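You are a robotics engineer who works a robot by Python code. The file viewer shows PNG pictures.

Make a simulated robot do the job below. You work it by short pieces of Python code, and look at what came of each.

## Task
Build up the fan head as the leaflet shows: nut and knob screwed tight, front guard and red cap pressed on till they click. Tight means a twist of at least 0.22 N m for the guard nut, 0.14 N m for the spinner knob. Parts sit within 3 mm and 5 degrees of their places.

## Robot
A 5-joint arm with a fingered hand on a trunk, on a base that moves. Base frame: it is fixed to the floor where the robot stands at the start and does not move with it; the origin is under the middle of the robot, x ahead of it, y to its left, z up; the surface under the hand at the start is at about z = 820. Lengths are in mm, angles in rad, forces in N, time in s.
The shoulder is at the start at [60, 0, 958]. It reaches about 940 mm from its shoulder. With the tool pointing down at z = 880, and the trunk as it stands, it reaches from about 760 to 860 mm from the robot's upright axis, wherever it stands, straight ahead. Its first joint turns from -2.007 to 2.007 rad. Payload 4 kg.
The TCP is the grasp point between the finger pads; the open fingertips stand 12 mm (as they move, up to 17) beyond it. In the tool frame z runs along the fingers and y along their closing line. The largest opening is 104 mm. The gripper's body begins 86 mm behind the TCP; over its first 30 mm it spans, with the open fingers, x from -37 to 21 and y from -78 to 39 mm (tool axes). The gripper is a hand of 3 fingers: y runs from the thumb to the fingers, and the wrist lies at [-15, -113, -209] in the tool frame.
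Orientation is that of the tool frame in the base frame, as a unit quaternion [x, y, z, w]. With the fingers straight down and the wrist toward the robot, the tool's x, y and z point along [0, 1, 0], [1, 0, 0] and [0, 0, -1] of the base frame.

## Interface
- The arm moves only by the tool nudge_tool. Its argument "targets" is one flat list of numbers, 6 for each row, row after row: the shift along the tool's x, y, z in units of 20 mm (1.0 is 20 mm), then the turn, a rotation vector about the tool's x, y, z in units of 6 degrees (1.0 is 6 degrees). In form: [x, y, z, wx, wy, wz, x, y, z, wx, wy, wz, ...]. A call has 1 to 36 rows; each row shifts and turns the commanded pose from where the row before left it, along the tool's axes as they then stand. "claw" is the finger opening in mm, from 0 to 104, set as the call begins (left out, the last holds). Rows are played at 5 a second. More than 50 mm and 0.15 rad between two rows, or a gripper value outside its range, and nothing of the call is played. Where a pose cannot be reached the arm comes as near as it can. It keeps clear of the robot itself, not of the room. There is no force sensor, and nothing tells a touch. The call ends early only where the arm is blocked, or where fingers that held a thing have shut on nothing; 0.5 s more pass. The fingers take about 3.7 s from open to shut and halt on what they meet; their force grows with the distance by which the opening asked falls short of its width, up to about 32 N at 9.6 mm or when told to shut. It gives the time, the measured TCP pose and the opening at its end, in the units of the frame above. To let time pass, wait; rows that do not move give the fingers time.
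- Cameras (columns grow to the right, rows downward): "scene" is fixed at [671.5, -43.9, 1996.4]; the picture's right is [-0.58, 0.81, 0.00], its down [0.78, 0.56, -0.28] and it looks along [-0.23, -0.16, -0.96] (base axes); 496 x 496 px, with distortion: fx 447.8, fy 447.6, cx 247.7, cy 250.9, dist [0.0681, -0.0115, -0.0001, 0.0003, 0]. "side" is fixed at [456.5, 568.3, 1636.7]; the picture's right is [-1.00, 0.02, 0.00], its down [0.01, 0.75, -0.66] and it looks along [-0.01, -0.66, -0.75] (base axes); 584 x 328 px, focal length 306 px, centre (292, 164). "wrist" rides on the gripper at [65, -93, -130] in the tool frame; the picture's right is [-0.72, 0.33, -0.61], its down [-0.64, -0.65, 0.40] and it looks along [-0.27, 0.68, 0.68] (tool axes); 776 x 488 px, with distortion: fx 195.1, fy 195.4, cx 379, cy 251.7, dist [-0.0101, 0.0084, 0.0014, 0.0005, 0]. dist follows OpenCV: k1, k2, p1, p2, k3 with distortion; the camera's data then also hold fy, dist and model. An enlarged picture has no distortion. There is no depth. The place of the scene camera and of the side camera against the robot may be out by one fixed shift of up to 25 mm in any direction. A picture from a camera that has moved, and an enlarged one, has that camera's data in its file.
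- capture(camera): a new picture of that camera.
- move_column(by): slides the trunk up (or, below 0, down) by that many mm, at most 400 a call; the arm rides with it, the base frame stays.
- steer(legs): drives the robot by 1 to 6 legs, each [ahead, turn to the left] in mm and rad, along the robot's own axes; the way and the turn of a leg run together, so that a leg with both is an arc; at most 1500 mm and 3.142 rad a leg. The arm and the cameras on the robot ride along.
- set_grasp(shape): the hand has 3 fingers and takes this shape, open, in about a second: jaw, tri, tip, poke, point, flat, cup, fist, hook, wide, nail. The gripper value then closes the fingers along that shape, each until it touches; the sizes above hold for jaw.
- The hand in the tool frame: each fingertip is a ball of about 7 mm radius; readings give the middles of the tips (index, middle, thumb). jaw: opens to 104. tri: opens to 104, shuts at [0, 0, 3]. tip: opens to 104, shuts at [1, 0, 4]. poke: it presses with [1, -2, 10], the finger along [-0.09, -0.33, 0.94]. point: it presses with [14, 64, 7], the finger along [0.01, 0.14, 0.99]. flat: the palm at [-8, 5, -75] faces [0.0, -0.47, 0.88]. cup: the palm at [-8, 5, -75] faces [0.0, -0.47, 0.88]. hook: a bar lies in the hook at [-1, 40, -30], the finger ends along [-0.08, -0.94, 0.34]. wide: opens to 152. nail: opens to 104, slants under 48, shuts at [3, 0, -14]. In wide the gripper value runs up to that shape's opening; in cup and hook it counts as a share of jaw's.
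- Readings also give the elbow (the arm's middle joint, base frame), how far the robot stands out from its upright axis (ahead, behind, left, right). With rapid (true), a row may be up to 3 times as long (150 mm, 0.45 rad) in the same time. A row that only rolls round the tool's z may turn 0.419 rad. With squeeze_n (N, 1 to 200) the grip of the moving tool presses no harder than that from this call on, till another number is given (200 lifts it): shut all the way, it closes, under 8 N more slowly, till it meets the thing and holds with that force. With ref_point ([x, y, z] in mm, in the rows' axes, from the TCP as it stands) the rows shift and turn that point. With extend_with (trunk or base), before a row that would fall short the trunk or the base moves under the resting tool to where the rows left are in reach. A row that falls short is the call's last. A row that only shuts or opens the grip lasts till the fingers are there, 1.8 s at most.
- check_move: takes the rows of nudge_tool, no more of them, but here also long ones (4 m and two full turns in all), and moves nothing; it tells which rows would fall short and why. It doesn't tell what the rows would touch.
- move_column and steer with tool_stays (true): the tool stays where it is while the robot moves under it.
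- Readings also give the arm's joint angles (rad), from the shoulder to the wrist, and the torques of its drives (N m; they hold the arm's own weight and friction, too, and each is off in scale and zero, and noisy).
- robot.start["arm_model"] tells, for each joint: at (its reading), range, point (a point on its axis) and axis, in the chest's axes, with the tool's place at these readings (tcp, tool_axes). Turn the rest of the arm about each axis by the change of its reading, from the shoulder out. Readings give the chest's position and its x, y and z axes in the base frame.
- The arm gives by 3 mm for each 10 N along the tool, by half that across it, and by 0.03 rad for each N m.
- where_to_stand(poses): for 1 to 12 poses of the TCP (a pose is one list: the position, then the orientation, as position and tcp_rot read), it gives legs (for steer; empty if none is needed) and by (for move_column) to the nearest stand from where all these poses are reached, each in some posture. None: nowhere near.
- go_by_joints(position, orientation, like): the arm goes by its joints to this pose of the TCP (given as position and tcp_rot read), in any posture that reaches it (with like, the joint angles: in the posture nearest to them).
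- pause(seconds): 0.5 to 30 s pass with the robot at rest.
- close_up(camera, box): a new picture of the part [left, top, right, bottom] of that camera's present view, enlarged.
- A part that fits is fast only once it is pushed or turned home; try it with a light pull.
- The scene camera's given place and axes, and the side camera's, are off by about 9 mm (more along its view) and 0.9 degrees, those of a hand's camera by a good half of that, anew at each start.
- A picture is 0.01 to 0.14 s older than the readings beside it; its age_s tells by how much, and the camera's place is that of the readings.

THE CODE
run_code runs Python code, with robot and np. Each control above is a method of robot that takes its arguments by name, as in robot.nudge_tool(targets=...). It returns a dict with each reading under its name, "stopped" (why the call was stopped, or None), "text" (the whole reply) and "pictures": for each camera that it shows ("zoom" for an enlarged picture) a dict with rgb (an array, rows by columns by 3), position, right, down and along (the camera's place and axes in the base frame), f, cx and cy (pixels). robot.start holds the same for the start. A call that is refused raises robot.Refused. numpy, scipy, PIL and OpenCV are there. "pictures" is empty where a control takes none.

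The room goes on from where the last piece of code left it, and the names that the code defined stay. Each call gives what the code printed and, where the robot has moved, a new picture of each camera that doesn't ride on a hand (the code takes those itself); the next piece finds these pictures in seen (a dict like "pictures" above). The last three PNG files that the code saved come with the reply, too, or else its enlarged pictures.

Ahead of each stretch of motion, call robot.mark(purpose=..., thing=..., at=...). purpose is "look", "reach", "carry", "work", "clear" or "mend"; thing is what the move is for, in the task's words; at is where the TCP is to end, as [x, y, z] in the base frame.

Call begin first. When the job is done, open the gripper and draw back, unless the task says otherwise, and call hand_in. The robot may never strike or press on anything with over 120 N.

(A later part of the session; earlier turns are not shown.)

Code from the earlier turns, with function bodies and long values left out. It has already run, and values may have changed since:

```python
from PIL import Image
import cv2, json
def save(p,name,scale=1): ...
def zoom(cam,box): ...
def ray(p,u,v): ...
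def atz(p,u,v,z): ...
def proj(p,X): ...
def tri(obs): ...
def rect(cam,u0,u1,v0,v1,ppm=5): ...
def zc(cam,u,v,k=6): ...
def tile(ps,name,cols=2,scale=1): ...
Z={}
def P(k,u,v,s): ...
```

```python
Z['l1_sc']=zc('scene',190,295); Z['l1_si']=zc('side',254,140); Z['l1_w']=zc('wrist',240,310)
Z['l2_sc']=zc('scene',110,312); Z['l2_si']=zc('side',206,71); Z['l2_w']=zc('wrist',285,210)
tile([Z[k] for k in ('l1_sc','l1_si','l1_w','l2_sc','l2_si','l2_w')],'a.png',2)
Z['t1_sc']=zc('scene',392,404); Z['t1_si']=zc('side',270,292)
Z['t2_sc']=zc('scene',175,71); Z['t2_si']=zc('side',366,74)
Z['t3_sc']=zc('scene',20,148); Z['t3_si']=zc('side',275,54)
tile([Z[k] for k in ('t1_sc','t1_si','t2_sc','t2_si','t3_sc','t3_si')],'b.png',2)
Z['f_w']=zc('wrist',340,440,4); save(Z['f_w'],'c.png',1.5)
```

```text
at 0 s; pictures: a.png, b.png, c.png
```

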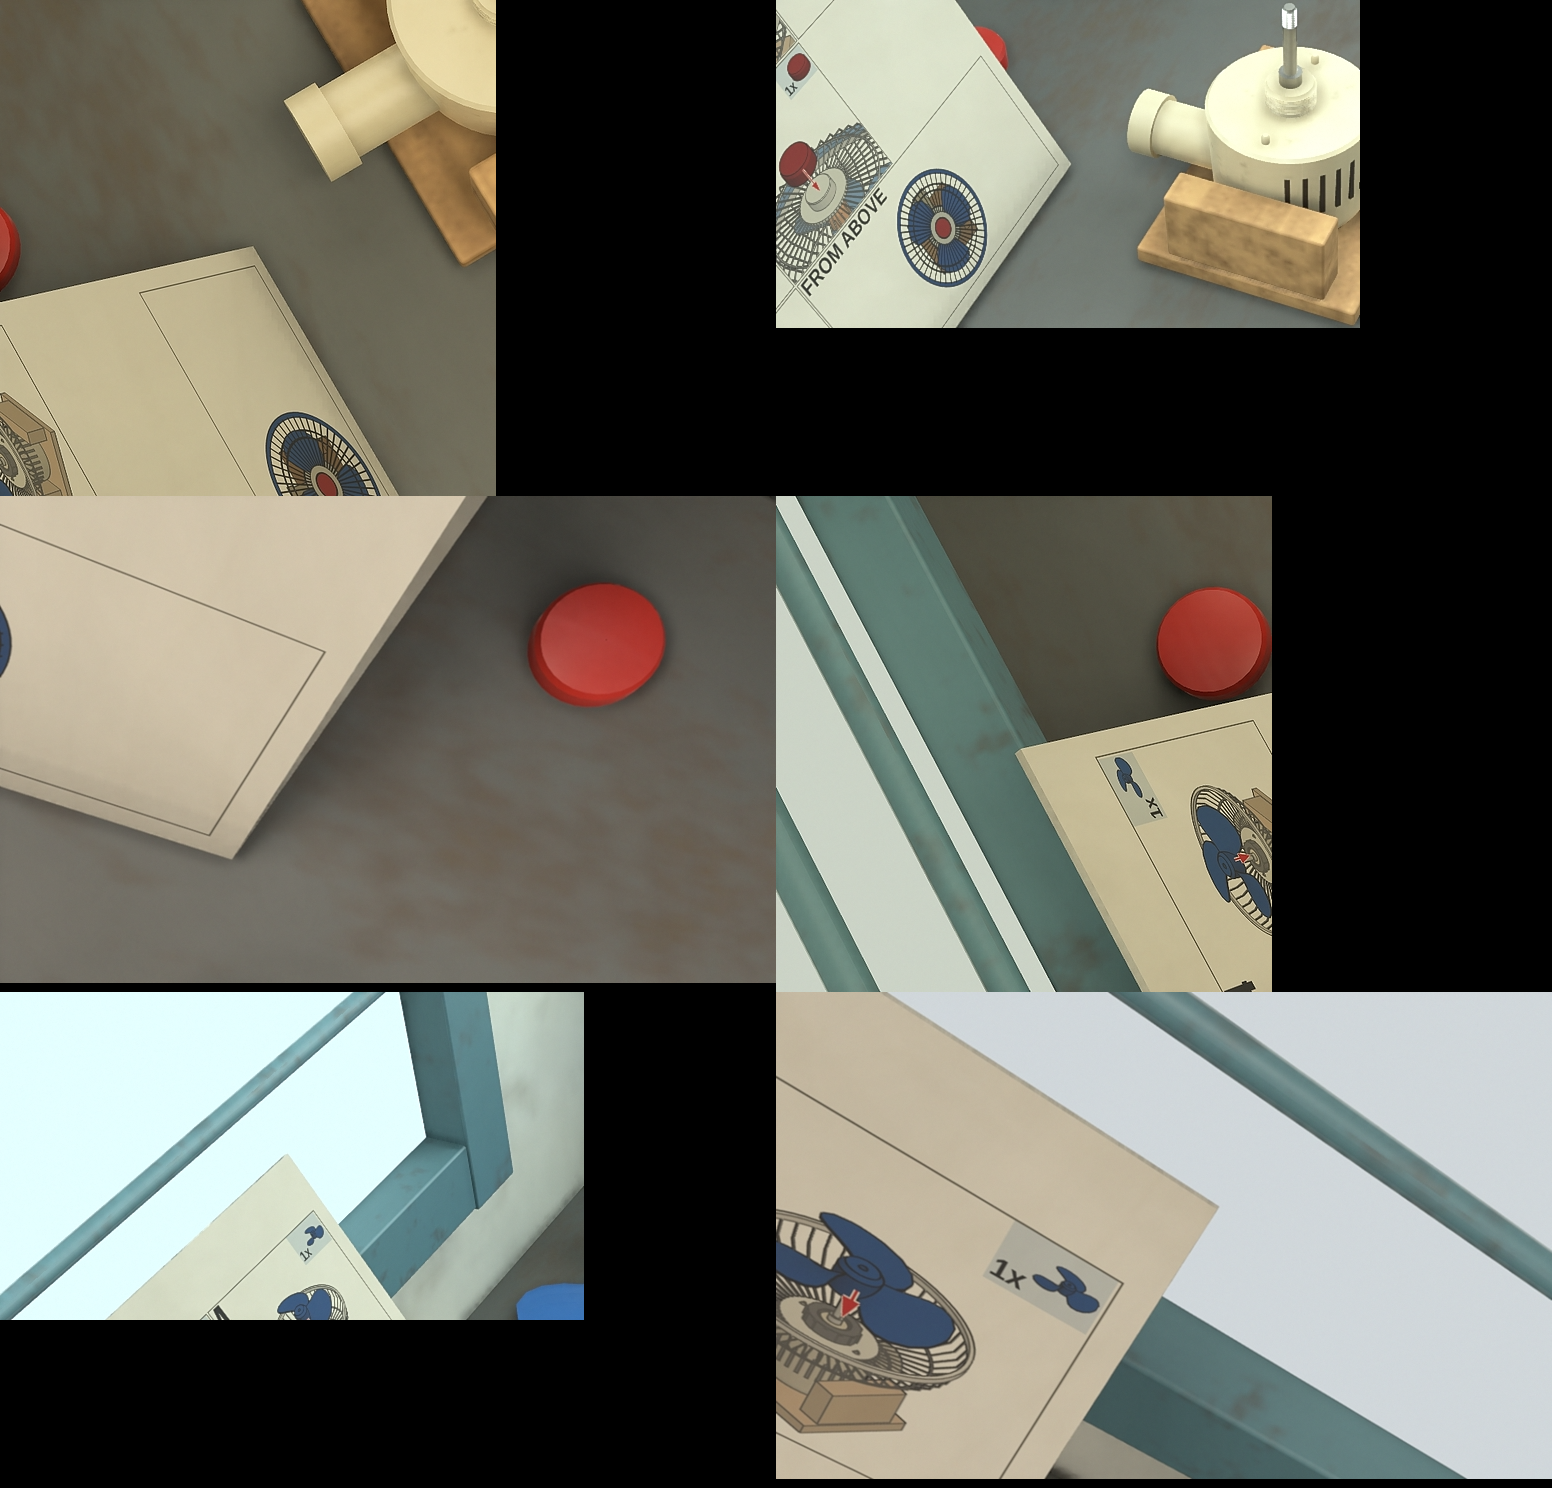

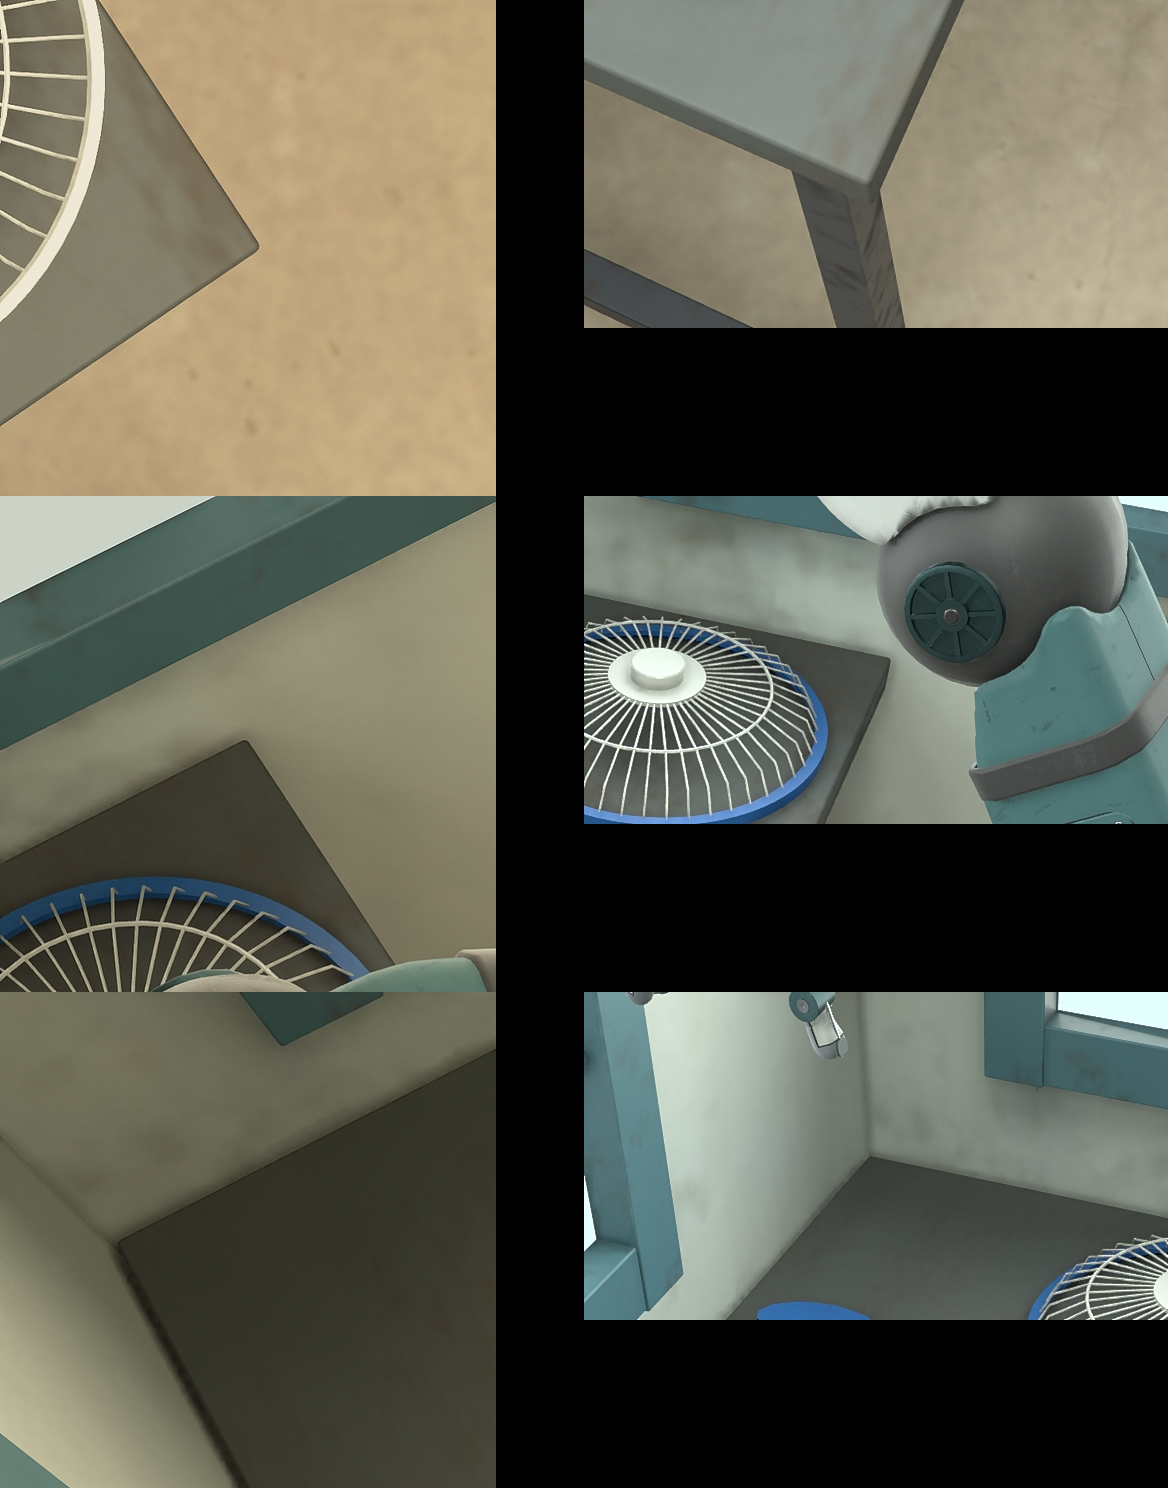

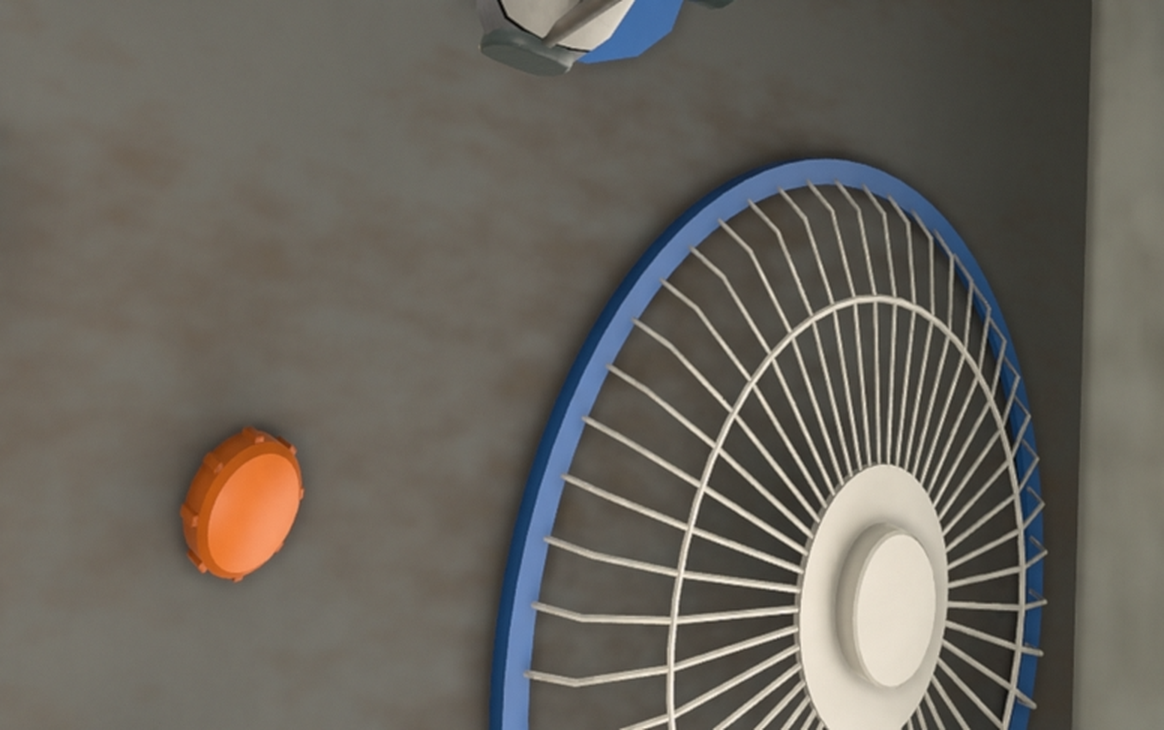

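```python
from scipy.spatial.transform import Rotation as Rot
from scipy.optimize import least_squares
np.set_printoptions(precision=2,suppress=True,linewidth=160)
POSES=[dict(p=np.array(robot.start['position']),R=Rot.from_quat(robot.start['tcp_rot']).as_matrix(),r=robot.start)]
last=robot.start
for k in Z:
    Z[k]['cam']={'sc':'scene','si':'side','w':'wrist'}[k.split('_')[1]]; Z[k]['k']=0
def zoom(cam,box):
    r=robot.close_up(camera=cam,box=[float(b) for b in box]); z=r['pictures']['zoom']; z['cam']=cam; z['k']=len(POSES)-1; return z
def cap(cam):
    r=robot.capture(camera=cam); z=r['pictures'][cam]; z['cam']=cam; z['k']=len(POSES)-1; return z
OBS=[]  # name, pic, u, v, sigma(px); names starting with '@' ride on the tool
def ob(name,k,u,v,s=1,sig=1.0,off=(0,0)):
    p=Z[k] if isinstance(k,str) else k
    OBS.append((name,p,(u-off[0]+.5)/s-.5,(v-off[1]+.5)/s-.5,sig))
for n,a,b,c in [('tip',(492,338),(595,61),(511,611)),('pinA',(407,275),(646,161),(787,524)),('pinB',(593,573),(547,320),(333,485))]:
    ob(n,'m_sc',*a,2);ob(n,'m_si',*b,2);ob(n,'m_w',*c,1.5,2)
for n,a,b in [('hA',(371,417),(605,285)),('hB',(574.5,553),(597,459))]:
    ob(n,'g_sc',*a,2);ob(n,'g_si',*b,2)
ob('L1','l1_sc',255,266);ob('L1','l1_si',1058,165,off=(776,0));ob('L1','l1_w',210,835,off=(0,496))
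ob('L2','l1_sc',139,293);ob('L2','l1_si',980,57,off=(776,0));ob('L2','l1_w',325,652,off=(0,496))
ob('L3','l2_sc',1096,757,off=(776,496));ob('L3','l2_si',313,1211,off=(0,992));ob('L3','l2_w',1123,1283,off=(776,992))
ob('capT','l2_sc',1210,640,off=(776,496));ob('capT','l1_w',602,639,off=(0,496))
ob('T1','t1_sc',257,246,sig=2);ob('T1','t1_si',870,183,off=(584,0),sig=3)
ob('T2','t2_sc',246,742,off=(0,496),sig=2);ob('T2','t2_si',888,659,off=(584,496),sig=2)
ob('T3','t3_sc',120,1244,off=(0,992),sig=2);ob('T3','t3_si',871,1157,off=(584,992),sig=2)
ob('W1','t3_sc',282,1045,off=(0,992),sig=2);ob('W1','t3_si',985,1076,off=(584,992),sig=2)
ob('fT','f_w',894,608,1.5,2);ob('fT','t2_si',658,663,off=(584,496),sig=1.5)
for n,a,b,c in [('@iPIP104',(272,815),(381,187),(578,94)),('@iDIP104',(261,861),(375,276),(529,127)),('@tIP104',(817,637),(713,346),(371,516))]:
    ob(n,'h_sc',*a,2);ob(n,'h_si',*b,2);ob(n,'h_w',*c,1.5,1.5)
ob('@i0','h_si',385,318,2,1.5);ob('@i0','h_w',520,159,1.5,1.5)
ob('@m0','h_si',431,298,2,1.5);ob('@m0','h_w',561,198,1.5,1.5)
ob('@t0','h_si',767,421,2,2)
KNOWN={'@i0':(np.array(robot.start['fingertips'][0]),1.0),'@m0':(np.array(robot.start['fingertips'][1]),1.0),'@t0':(np.array(robot.start['fingertips'][2]),1.0)}
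CON=[lambda X:(X['T1'][2]-X['T2'][2])/1.0,lambda X:(X['T3'][2]-X['T2'][2])/1.0,lambda X:(X['T1'][2]-819)/4.0,
     lambda X:(X['pinA'][2]-X['pinB'][2])/.3,lambda X:(X['hA'][2]-X['hB'][2])/.3,
     lambda X:(X['tip'][0]-(X['pinA'][0]+X['pinB'][0])/2)/.2,lambda X:(X['tip'][1]-(X['pinA'][1]+X['pinB'][1])/2)/.2]
CAL={c:np.zeros(6) for c in ('scene','side','wrist')}; DP={}; PT={}
def pose_k(k,DP_=None):
    d=(DP if DP_ is None else DP_).get(k,np.zeros(6))
    return POSES[k]['p']+d[:3],Rot.from_rotvec(d[3:]/1000).as_matrix()@POSES[k]['R']
def cor(p,CAL_=None,DP_=None):
    c=(CAL if CAL_ is None else CAL_)[p['cam']]
    M=np.c_[p['right'],p['down'],p['along']]; o=np.array(p['position'],float)
    if p['cam']=='wrist':
        o=o+M@c[:3]; M=M@Rot.from_rotvec(c[3:]/1000).as_matrix()
        d=(DP if DP_ is None else DP_).get(p['k'],np.zeros(6)); Rd=Rot.from_rotvec(d[3:]/1000).as_matrix(); t=POSES[p['k']]['p']
        o=t+d[:3]+Rd@(o-t); M=Rd@M
    else:
        o=o+c[:3]; M=M@Rot.from_rotvec(c[3:]/1000).as_matrix()
    q=dict(p); q.update(position=o,right=M[:,0],down=M[:,1],along=M[:,2]); return q
def BA(verbose=True):
    names=sorted({o[0] for o in OBS}); ks=sorted({o[1]['k'] for o in OBS if o[0][0]=='@' or o[1]['cam']=='wrist'})
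    for n in names:
        if n in PT: continue
        if n in KNOWN: PT[n]=KNOWN[n][0].astype(float); continue
        oo=[o for o in OBS if o[0]==n]
        if n[0]=='@':
            A=np.zeros((3,3));b=np.zeros(3)
            for o in oo:
                t,R=pose_k(o[1]['k']);c,d=ray(cor(o[1]),o[2],o[3]);c=R.T@(c-t);d=R.T@d;M=np.eye(3)-np.outer(d,d);A+=M;b+=M@c
            PT[n]=np.linalg.solve(A+1e-6*np.eye(3),b)
        else: PT[n]=tri([(cor(o[1]),o[2],o[3]) for o in oo])[0]
    x0=np.r_[CAL['scene'],CAL['side'],CAL['wrist'],np.concatenate([DP.get(k,np.zeros(6)) for k in ks]),np.concatenate([PT[n] for n in names])]
    def unpack(x):
        C={'scene':x[:6],'side':x[6:12],'wrist':x[12:18]}
        D={k:x[18+6*i:24+6*i] for i,k in enumerate(ks)}; b=18+6*len(ks)
        return C,D,{n:x[b+3*i:b+3*i+3] for i,n in enumerate(names)}
    def res(x):
        C,D,X=unpack(x); r=[]; cache={}; pk={k:pose_k(k,D) for k in ks}
        for n,p,u,v,sg in OBS:
            if id(p) not in cache: cache[id(p)]=cor(p,C,D)
            Y=X[n]
            if n[0]=='@': t,R=pk[p['k']]; Y=t+R@Y
            r+=list((proj(cache[id(p)],Y)[0]-[u,v])/sg)
        for n,(y,s) in KNOWN.items():
            if n in X: r+=list((X[n]-y)/s)
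        r+=[f(X) for f in CON]
        for c in ('scene','side'): r+=list(C[c][:3]/18)+list(C[c][3:]/12)
        r+=list((C['scene'][:3]-C['side'][:3])/12)
        r+=list(C['wrist'][:3]/4)+list(C['wrist'][3:]/7)
        for k in ks: r+=list(D[k][:3]/.4)+list(D[k][3:]/2)
        return np.array(r)
    s=least_squares(res,x0,loss='soft_l1',f_scale=2,max_nfev=25)
    C,D,X=unpack(s.x); CAL.update(C);DP.update(D);PT.update(X)
    cov=np.linalg.pinv(s.jac.T@s.jac); sd=unpack(np.sqrt(np.diag(cov)))
    r=res(s.x)
    print('cost',s.cost,'n',len(r)-len(x0))
    for c in CAL: print(c,CAL[c],sd[0][c])
    if verbose:
        for n in names: print(n,X[n],sd[2][n])
        print({k:D[k] for k in ks})
    for i,o in enumerate(OBS):
        if np.hypot(*r[2*i:2*i+2])>2.5: print('big',o[0],o[1]['cam'],o[1]['k'],r[2*i:2*i+2]*o[4])
BA()
```

```text
cost 68.5788952712963 n 55
scene [ 13.09  34.07 -19.12  -0.51  -4.21  -0.99] [4.06 5.26 7.31 4.5  4.69 6.11]
side [ 12.87   9.35  -2.08  -2.72  -1.03 -11.73] [5.82 8.84 5.38 3.43 4.98 5.87]
wrist [  1.07  -0.64   1.67   6.63  19.82 -25.57] [1.31 1.22 2.29 4.87 4.89 6.15]
@i0 [ 7.66 58.3   2.01] [0.98 0.88 0.84]
@iDIP104 [ 14.97  53.05 -12.83] [1.32 1.52 1.25]
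@iPIP104 [ 17.89  43.99 -37.77] [1.32 1.5  1.23]
@m0 [-9.92 59.07  3.15] [0.86 0.88 0.82]
@t0 [  1.3  -59.09   0.59] [0.94 0.93 1.01]
@tIP104 [ 11.81 -53.   -21.73] [1.45 1.49 1.36]
L1 [ 606.12 -252.11  825.2 ] [2.14 2.52 4.43]
L2 [ 647.07 -267.21  901.13] [1.91 2.25 3.62]
L3 [ 729.7  -297.58 1056.  ] [1.86 1.95 2.23]
T1 [520.41 305.73 803.65] [4.79 6.46 5.71]
T2 [  79.34 -727.13  803.25] [6.63 7.52 5.76]
T3 [ 544.67 -922.52  802.51] [3.97 8.79 5.84]
W1 [ 443.64 -849.41  910.38] [3.92 8.03 5.94]
capT [ 672.42 -361.79  823.1 ] [ 2.19  4.33 13.39]
fT [ 284.5  -622.21  872.1 ] [4.32 6.47 5.61]
hA [577.91  63.9  815.01] [3.46 4.35 4.88]
hB [575.23 138.19 814.99] [3.84 4.93 4.88]
pinA [ 446.14 -254.21  912.71] [2.21 2.57 3.54]
pinB [ 475.19 -185.59  912.7 ] [2.22 2.69 3.54]
tip [ 460.8  -219.53  978.22] [2.15 2.57 2.97]
{0: array([-0.36, -0.49,  0.3 , -1.02,  0.17,  0.67])}
big tip scene 0 [-1.74 -2.39]
big capT scene 0 [ 3.78 -0.65]
big capT wrist 0 [1.12 8.77]
big T2 side 0 [3.47 5.35]
at 0 s; pictures: none, as the robot has not moved
```

```python
BA(False);BA(True)
def showres(filt=None):
    for n,p,u,v,sg in OBS:
        if filt and not filt(n,p): continue
        Y=PT[n]
        if n[0]=='@': t,R=pose_k(p['k']);Y=t+R@Y
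        print(n,p['cam'],p['k'],proj(cor(p),Y)[0]-[u,v],end=' | ')
showres()
for k in Z: print(k,Z[k]['f'],Z[k]['cx'],Z[k]['cy'],Z[k]['along'],Z[k]['rgb'].shape)
```

```text
cost 8.82922767996696 n 55
scene [  8.95  14.3  -15.14 -21.94  12.49   4.67] [3.72 3.94 5.84 3.55 3.86 5.12]
side [10.75 12.04 -3.67 -3.44 -9.38  2.41] [5.34 6.93 4.32 3.05 4.63 4.56]
wrist [ 2.77 -0.93  0.11  4.17  7.74 -3.1 ] [1.11 1.15 2.12 4.5  3.94 4.44]
cost 8.829227679792558 n 55
scene [  8.95  14.3  -15.14 -21.94  12.49   4.67] [3.72 3.94 5.84 3.55 3.86 5.12]
side [10.75 12.04 -3.67 -3.44 -9.38  2.41] [5.34 6.93 4.32 3.05 4.63 4.56]
wrist [ 2.77 -0.93  0.11  4.17  7.74 -3.1 ] [1.11 1.15 2.12 4.5  3.94 4.44]
@i0 [ 6.8  58.52  2.52] [0.83 0.88 0.79]
@iDIP104 [ 15.37  51.93 -13.35] [1.15 1.35 1.17]
@iPIP104 [ 17.68  43.13 -38.06] [1.15 1.35 1.16]
@m0 [-10.69  59.09   3.77] [0.8  0.86 0.79]
@t0 [  0.69 -59.     1.59] [0.93 0.9  0.84]
@tIP104 [ 12.03 -53.4  -20.3 ] [1.27 1.38 1.27]
L1 [ 610.51 -241.96  832.41] [1.72 2.06 2.96]
L2 [ 650.31 -259.12  906.69] [1.51 1.87 2.48]
L3 [ 730.92 -293.77 1059.62] [1.43 1.67 1.69]
T1 [530.22 314.48 819.28] [3.89 5.14 3.21]
T2 [  95.67 -691.17  819.34] [4.83 4.81 3.32]
T3 [ 546.54 -885.7   819.28] [3.44 5.28 3.45]
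W1 [ 447.95 -814.6   926.12] [3.24 5.16 4.01]
capT [ 676.46 -349.68  835.04] [1.72 2.03 3.86]
fT [ 291.85 -598.52  878.57] [3.36 4.48 3.96]
hA [585.13  72.91 825.33] [2.77 3.61 3.2 ]
hB [582.94 146.83 825.34] [3.08 4.05 3.2 ]
pinA [ 450.68 -244.48  916.32] [1.83 2.11 2.37]
pinB [ 479.9  -176.63  916.37] [1.83 2.27 2.36]
tip [ 465.32 -210.56  981.71] [1.78 2.14 2.02]
{0: array([-0.01, -0.01,  0.01, -0.48, -0.1 ,  0.26])}
tip scene 0 [ 0.13 -0.28] | tip side 0 [0.04 0.12] | tip wrist 0 [-0.09 -0.09] | pinA scene 0 [-0.1   0.33] | pinA side 0 [-0.04 -0.55] | pinA wrist 0 [-0.14  0.41] | pinB scene 0 [0.04 0.28] | pinB side 0 [0.26 0.19] | pinB wrist 0 [ 0.5  -0.12] | hA scene 0 [0.02 0.03] | hA side 0 [ 0.02 -0.06] | hB scene 0 [-0.05  0.06] | hB side 0 [0.1  0.02] | L1 scene 0 [-0.78 -0.33] | L1 side 0 [0.03 0.21] | L1 wrist 0 [-0.38  0.03] | L2 scene 0 [ 0.17 -0.06] | L2 side 0 [0.34 0.11] | L2 wrist 0 [ 0.08 -0.27] | L3 scene 0 [-0.23 -0.06] | L3 side 0 [-0.25 -0.25] | L3 wrist 0 [-0.25  0.21] | capT scene 0 [0.68 0.33] | capT wrist 0 [ 0.61 -0.08] | T1 scene 0 [ 0.28 -0.54] | T1 side 0 [-1.46  0.15] | T2 scene 0 [-0.44  0.24] | T2 side 0 [0.72 0.43] | T3 scene 0 [ 0.41 -0.67] | T3 side 0 [-1.5   0.07] | W1 scene 0 [ 0.01 -0.03] | W1 side 0 [-0.06  0.02] | fT wrist 0 [0.16 0.1 ] | fT side 0 [-0.12  0.11] | @iPIP104 scene 0 [0.   0.04] | @iPIP104 side 0 [0.15 0.16] | @iPIP104 wrist 0 [ 0.28 -0.25] | @iDIP104 scene 0 [-0.15  0.02] | @iDIP104 side 0 [ 0.21 -0.21] | @iDIP104 wrist 0 [-0.64  0.02] | @tIP104 scene 0 [ 0.21 -0.05] | @tIP104 side 0 [-0.37  0.16] | @tIP104 wrist 0 [0.37 0.12] | @i0 side 0 [0.99 0.23] | @i0 wrist 0 [ 0.28 -0.12] | @m0 side 0 [-0.63 -0.63] | @m0 wrist 0 [-0.39  0.18] | @t0 side 0 [-0.84  0.28] | m_sc 2688.8 336.1 205.3 [-0.23 -0.16 -0.96] (496, 496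, 3)
m_si 1837.1 304.0 331.9 [-0.01 -0.66 -0.75] (328, 584, 3)
m_w 769.1 1280.4 -428.2 [ 0.41 -0.61 -0.68] (487, 776, 3)
g_sc 1802.8 -17.3 -239.2 [-0.23 -0.16 -0.96] (496, 496, 3)
g_si 1225.6 456.0 -56.0 [-0.01 -0.66 -0.75] (328, 584, 3)
n_sc 2694.0 462.2 613.2 [-0.23 -0.16 -0.96] (496, 496, 3)
n_si 1837.1 112.1 451.8 [-0.01 -0.66 -0.75] (328, 584, 3)
b_sc 2699.1 1071.2 385.2 [-0.23 -0.16 -0.96] (496, 496, 3)
b_si 1837.1 447.9 595.7 [-0.01 -0.66 -0.75] (328, 584, 3)
f_sc 2256.2 711.1 826.9 [-0.23 -0.16 -0.96] (496, 496, 3)
f_si 1837.1 76.1 643.7 [-0.01 -0.66 -0.75] (328, 584, 3)
c_sc 2696.5 880.6 -16.7 [-0.23 -0.16 -0.96] (496, 496, 3)
c_si 1837.1 591.8 421.8 [-0.01 -0.66 -0.75] (328, 584, 3)
h_si 1837.1 531.8 983.3 [-0.01 -0.66 -0.75] (328, 584, 3)
h_sc 2248.9 834.5 502.3 [-0.23 -0.16 -0.96] (496, 496, 3)
h_w 486.4 336.0 123.9 [ 0.41 -0.61 -0.68] (487, 776, 3)
l1_sc 2694.0 594.1 -16.7 [-0.23 -0.16 -0.96] (496, 496, 3)
l1_si 1837.1 519.8 307.9 [-0.01 -0.66 -0.75] (328, 584, 3)
l1_w 1165.0 1219.8 -103.3 [ 0.41 -0.61 -0.68] (487, 776, 3)
l2_sc 2701.8 1071.3 -118.5 [-0.23 -0.16 -0.96] (496, 496, 3)
l2_si 1837.1 807.6 721.6 [-0.01 -0.66 -0.75] (328, 584, 3)
l2_w 1161.4 949.9 493.2 [ 0.41 -0.61 -0.68] (487, 776, 3)
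t1_sc 2730.5 -618.7 -672.0 [-0.23 -0.16 -0.96] (496, 496, 3)
t1_si 1837.1 423.9 -603.5 [-0.01 -0.66 -0.75] (328, 584, 3)
t2_sc 2712.1 683.5 1323.2 [-0.23 -0.16 -0.96] (496, 496, 3)
t2_si 1837.1 -151.7 703.6 [-0.01 -0.66 -0.75] (328, 584, 3)
t3_sc 2717.3 1478.4 862.3 [-0.23 -0.16 -0.96] (496, 496, 3)
t3_si 1837.1 393.9 823.5 [-0.01 -0.66 -0.75] (328, 584, 3)
f_w 779.4 544.3 -451.4 [ 0.41 -0.61 -0.68] (487, 776, 3)
at 0 s; pictures: none, as the robot has not moved
```

```python
def fitcirc(sets,c0,r0,fix_xy=None,fix_z=None,tilt=False,fix_r=None):
    # sets: list of (pic, [(u,v)..], scale, off)
    rays=[]
    for s in sets:
        p=cor(Z[s[0]] if isinstance(s[0],str) else s[0]); sc=s[2] if len(s)>2 else 1; off=s[3] if len(s)>3 else (0,0)
        for u,v in s[1]: rays.append(ray(p,(u-off[0]+.5)/sc-.5,(v-off[1]+.5)/sc-.5))
    O=np.array([r[0] for r in rays]);D=np.array([r[1] for r in rays])
    def un(x):
        c=x[:3].copy()
        if fix_xy is not None: c[:2]=fix_xy
        if fix_z is not None: c[2]=fix_z
        n=np.array([x[4],x[5],1.]) if tilt else np.array([0,0,1.])
        return c,(x[3] if fix_r is None else fix_r),n/np.linalg.norm(n)
    def f(x):
        c,r,n=un(x); t=((c-O)@n)/(D@n); Q=O+D*t[:,None]
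        return np.linalg.norm(Q-c,axis=1)-r
    s=least_squares(f,np.r_[c0,r0,0,0],loss='soft_l1',f_scale=.3); c,r,n=un(s.x)
    return c,round(float(r),2),n,round(float(np.sqrt(np.mean(f(s.x)**2))),2)
M=PT['tip'][:2].copy()
print('motor top inner',fitcirc([('m_sc',[(266,430),(735,430),(500,658),(500,203)],2),('m_si',[(432,250),(765,250),(600,364)],2)],[*M,910],50,fix_xy=M))
print('boss top flat',fitcirc([('m_sc',[(431,412),(566,412),(498,477)],2),('m_w',[(455,570),(668,460),(630,427)],1.5)],[*M,925],14,fix_xy=M))
print('boss outer top',fitcirc([('m_sc',[(424,414),(573,414)],2),('m_w',[(446,570),(679,458),(635,415)],1.5)],[*M,925],14,fix_xy=M))
print('collar top',fitcirc([('m_sc',[(465,402),(531,402),(498,433)],2),('m_w',[(504,550),(611,505),(587,481)],1.5)],[*M,935],7,fix_xy=M))
def onaxis(k,u,v,s,xy,off=(0,0)):
    o,d=ray(cor(Z[k] if isinstance(k,str) else k),(u-off[0]+.5)/s-.5,(v-off[1]+.5)/s-.5); t=((np.array(xy)-o[:2])@d[:2])/(d[:2]@d[:2]); q=o+d*t; return round(q[2],1),round(float(np.linalg.norm(q[:2]-xy)),2)
def oncyl(k,u,v,s,xy,r,off=(0,0),far=False):
    o,d=ray(cor(Z[k] if isinstance(k,str) else k),(u-off[0]+.5)/s-.5,(v-off[1]+.5)/s-.5); e=o[:2]-xy;a=d[:2]@d[:2];b=e@d[:2];c=e@e-r*r
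    t=(-b+(1 if far else -1)*np.sqrt(max(b*b-a*c,0)))/a; return o+d*t
print('shaft r',onaxis('m_si',583,130,2,M),onaxis('m_si',609,130,2,M),'thread',onaxis('m_si',580,85,2,M),onaxis('m_si',610,85,2,M),oncyl('m_si',596,107,2,M,4.3))
print('boss base',oncyl('m_si',599,283,2,M,15.5))
G=(PT['hA']+PT['hB'])/2; print('G',G,'hole dir',np.degrees(np.arctan2(*(PT['hB']-PT['hA'])[1::-1])),'pin dir',np.degrees(np.arctan2(*(PT['pinB']-PT['pinA'])[1::-1])))
print('g hole',fitcirc([('g_sc',[(423,484),(523,484),(473,433),(474,536)],2),('g_si',[(560,371),(642,369),(601,334),(601,406)],2)],G,16))
print('g plate',fitcirc([('g_sc',[(319,484),(628,488),(470,327),(476,647)],2),('g_si',[(472,380),(729,365),(607,261),(596,488)],2)],G,50))
print('g ring',fitcirc([('g_sc',[(158,484),(792,495),(468,164),(485,821)],2),('g_si',[(335,390),(861,350),(615,146),(570,610)],2)],G,100))
print('rim outer',fitcirc([('g_sc',[(73,480),(921,515),(485,59),(510,938)],2),('g_si',[(230,360),(938,300),(615,22)],2)],G+[0,0,50],130))
print('rim inner',fitcirc([('g_sc',[(91,480),(904,515),(485,78),(510,917)],2),('g_si',[(247,360),(922,300),(615,35),(560,617)],2)],G+[0,0,50],130))
print('small hole',atz(cor(Z['g_sc']),361/2,417/2,825)-atz(cor(Z['g_sc']),381/2,417/2,825),'pin',atz(cor(Z['m_sc']),581/2,578/2,914)-atz(cor(Z['m_sc']),605/2,578/2,914))
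Z['g2_si']=zc('side',225,215,6);Z['g3_si']=zc('side',255,245,6);Z['g4_si']=zc('side',255,195,6)
tile([Z['g2_si'],Z['g3_si'],Z['g4_si']],'a.png',1,2)
tile([Z['n_si'],Z['b_si'],Z['f_si']],'b.png',1,2)
save(Z['n_sc'],'c.png',2)
```

```text
motor top inner (array([ 465.32, -210.56,  912.86]), 48.21, array([0., 0., 1.]), 0.18)
boss top flat (array([ 465.32, -210.56,  926.46]), 13.66, array([0., 0., 1.]), 0.07)
boss outer top (array([ 465.32, -210.56,  924.71]), 15.05, array([0., 0., 1.]), 0.08)
collar top (array([ 465.32, -210.56,  934.71]), 6.73, array([0., 0., 1.]), 0.18)
shaft r (np.float64(957.2), 3.66) (np.float64(957.1), 3.63) thread (np.float64(973.4), 4.26) (np.float64(973.3), 4.04) [ 465.25 -206.26  969.09]
boss base [ 465.15 -195.06  913.32]
G [584.03 109.87 825.33] hole dir 91.70422315785378 pin dir 66.70179932122464
g hole (array([583.9 , 109.97, 825.68]), 15.41, array([0., 0., 1.]), 0.14)
g plate (array([584.02, 110.29, 825.47]), 48.0, array([0., 0., 1.]), 0.13)
g ring (array([584.07, 109.89, 831.27]), 97.79, array([0., 0., 1.]), 0.18)
rim outer (array([584.04, 109.93, 875.3 ]), 125.98, array([0., 0., 1.]), 0.08)
rim inner (array([584.02, 110.07, 874.72]), 120.33, array([0., 0., 1.]), 0.26)
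small hole [ 3.6 -5.1  0. ] pin [ 2.82 -3.99  0.  ]
at 0 s; pictures: a.png, b.png, c.png
```

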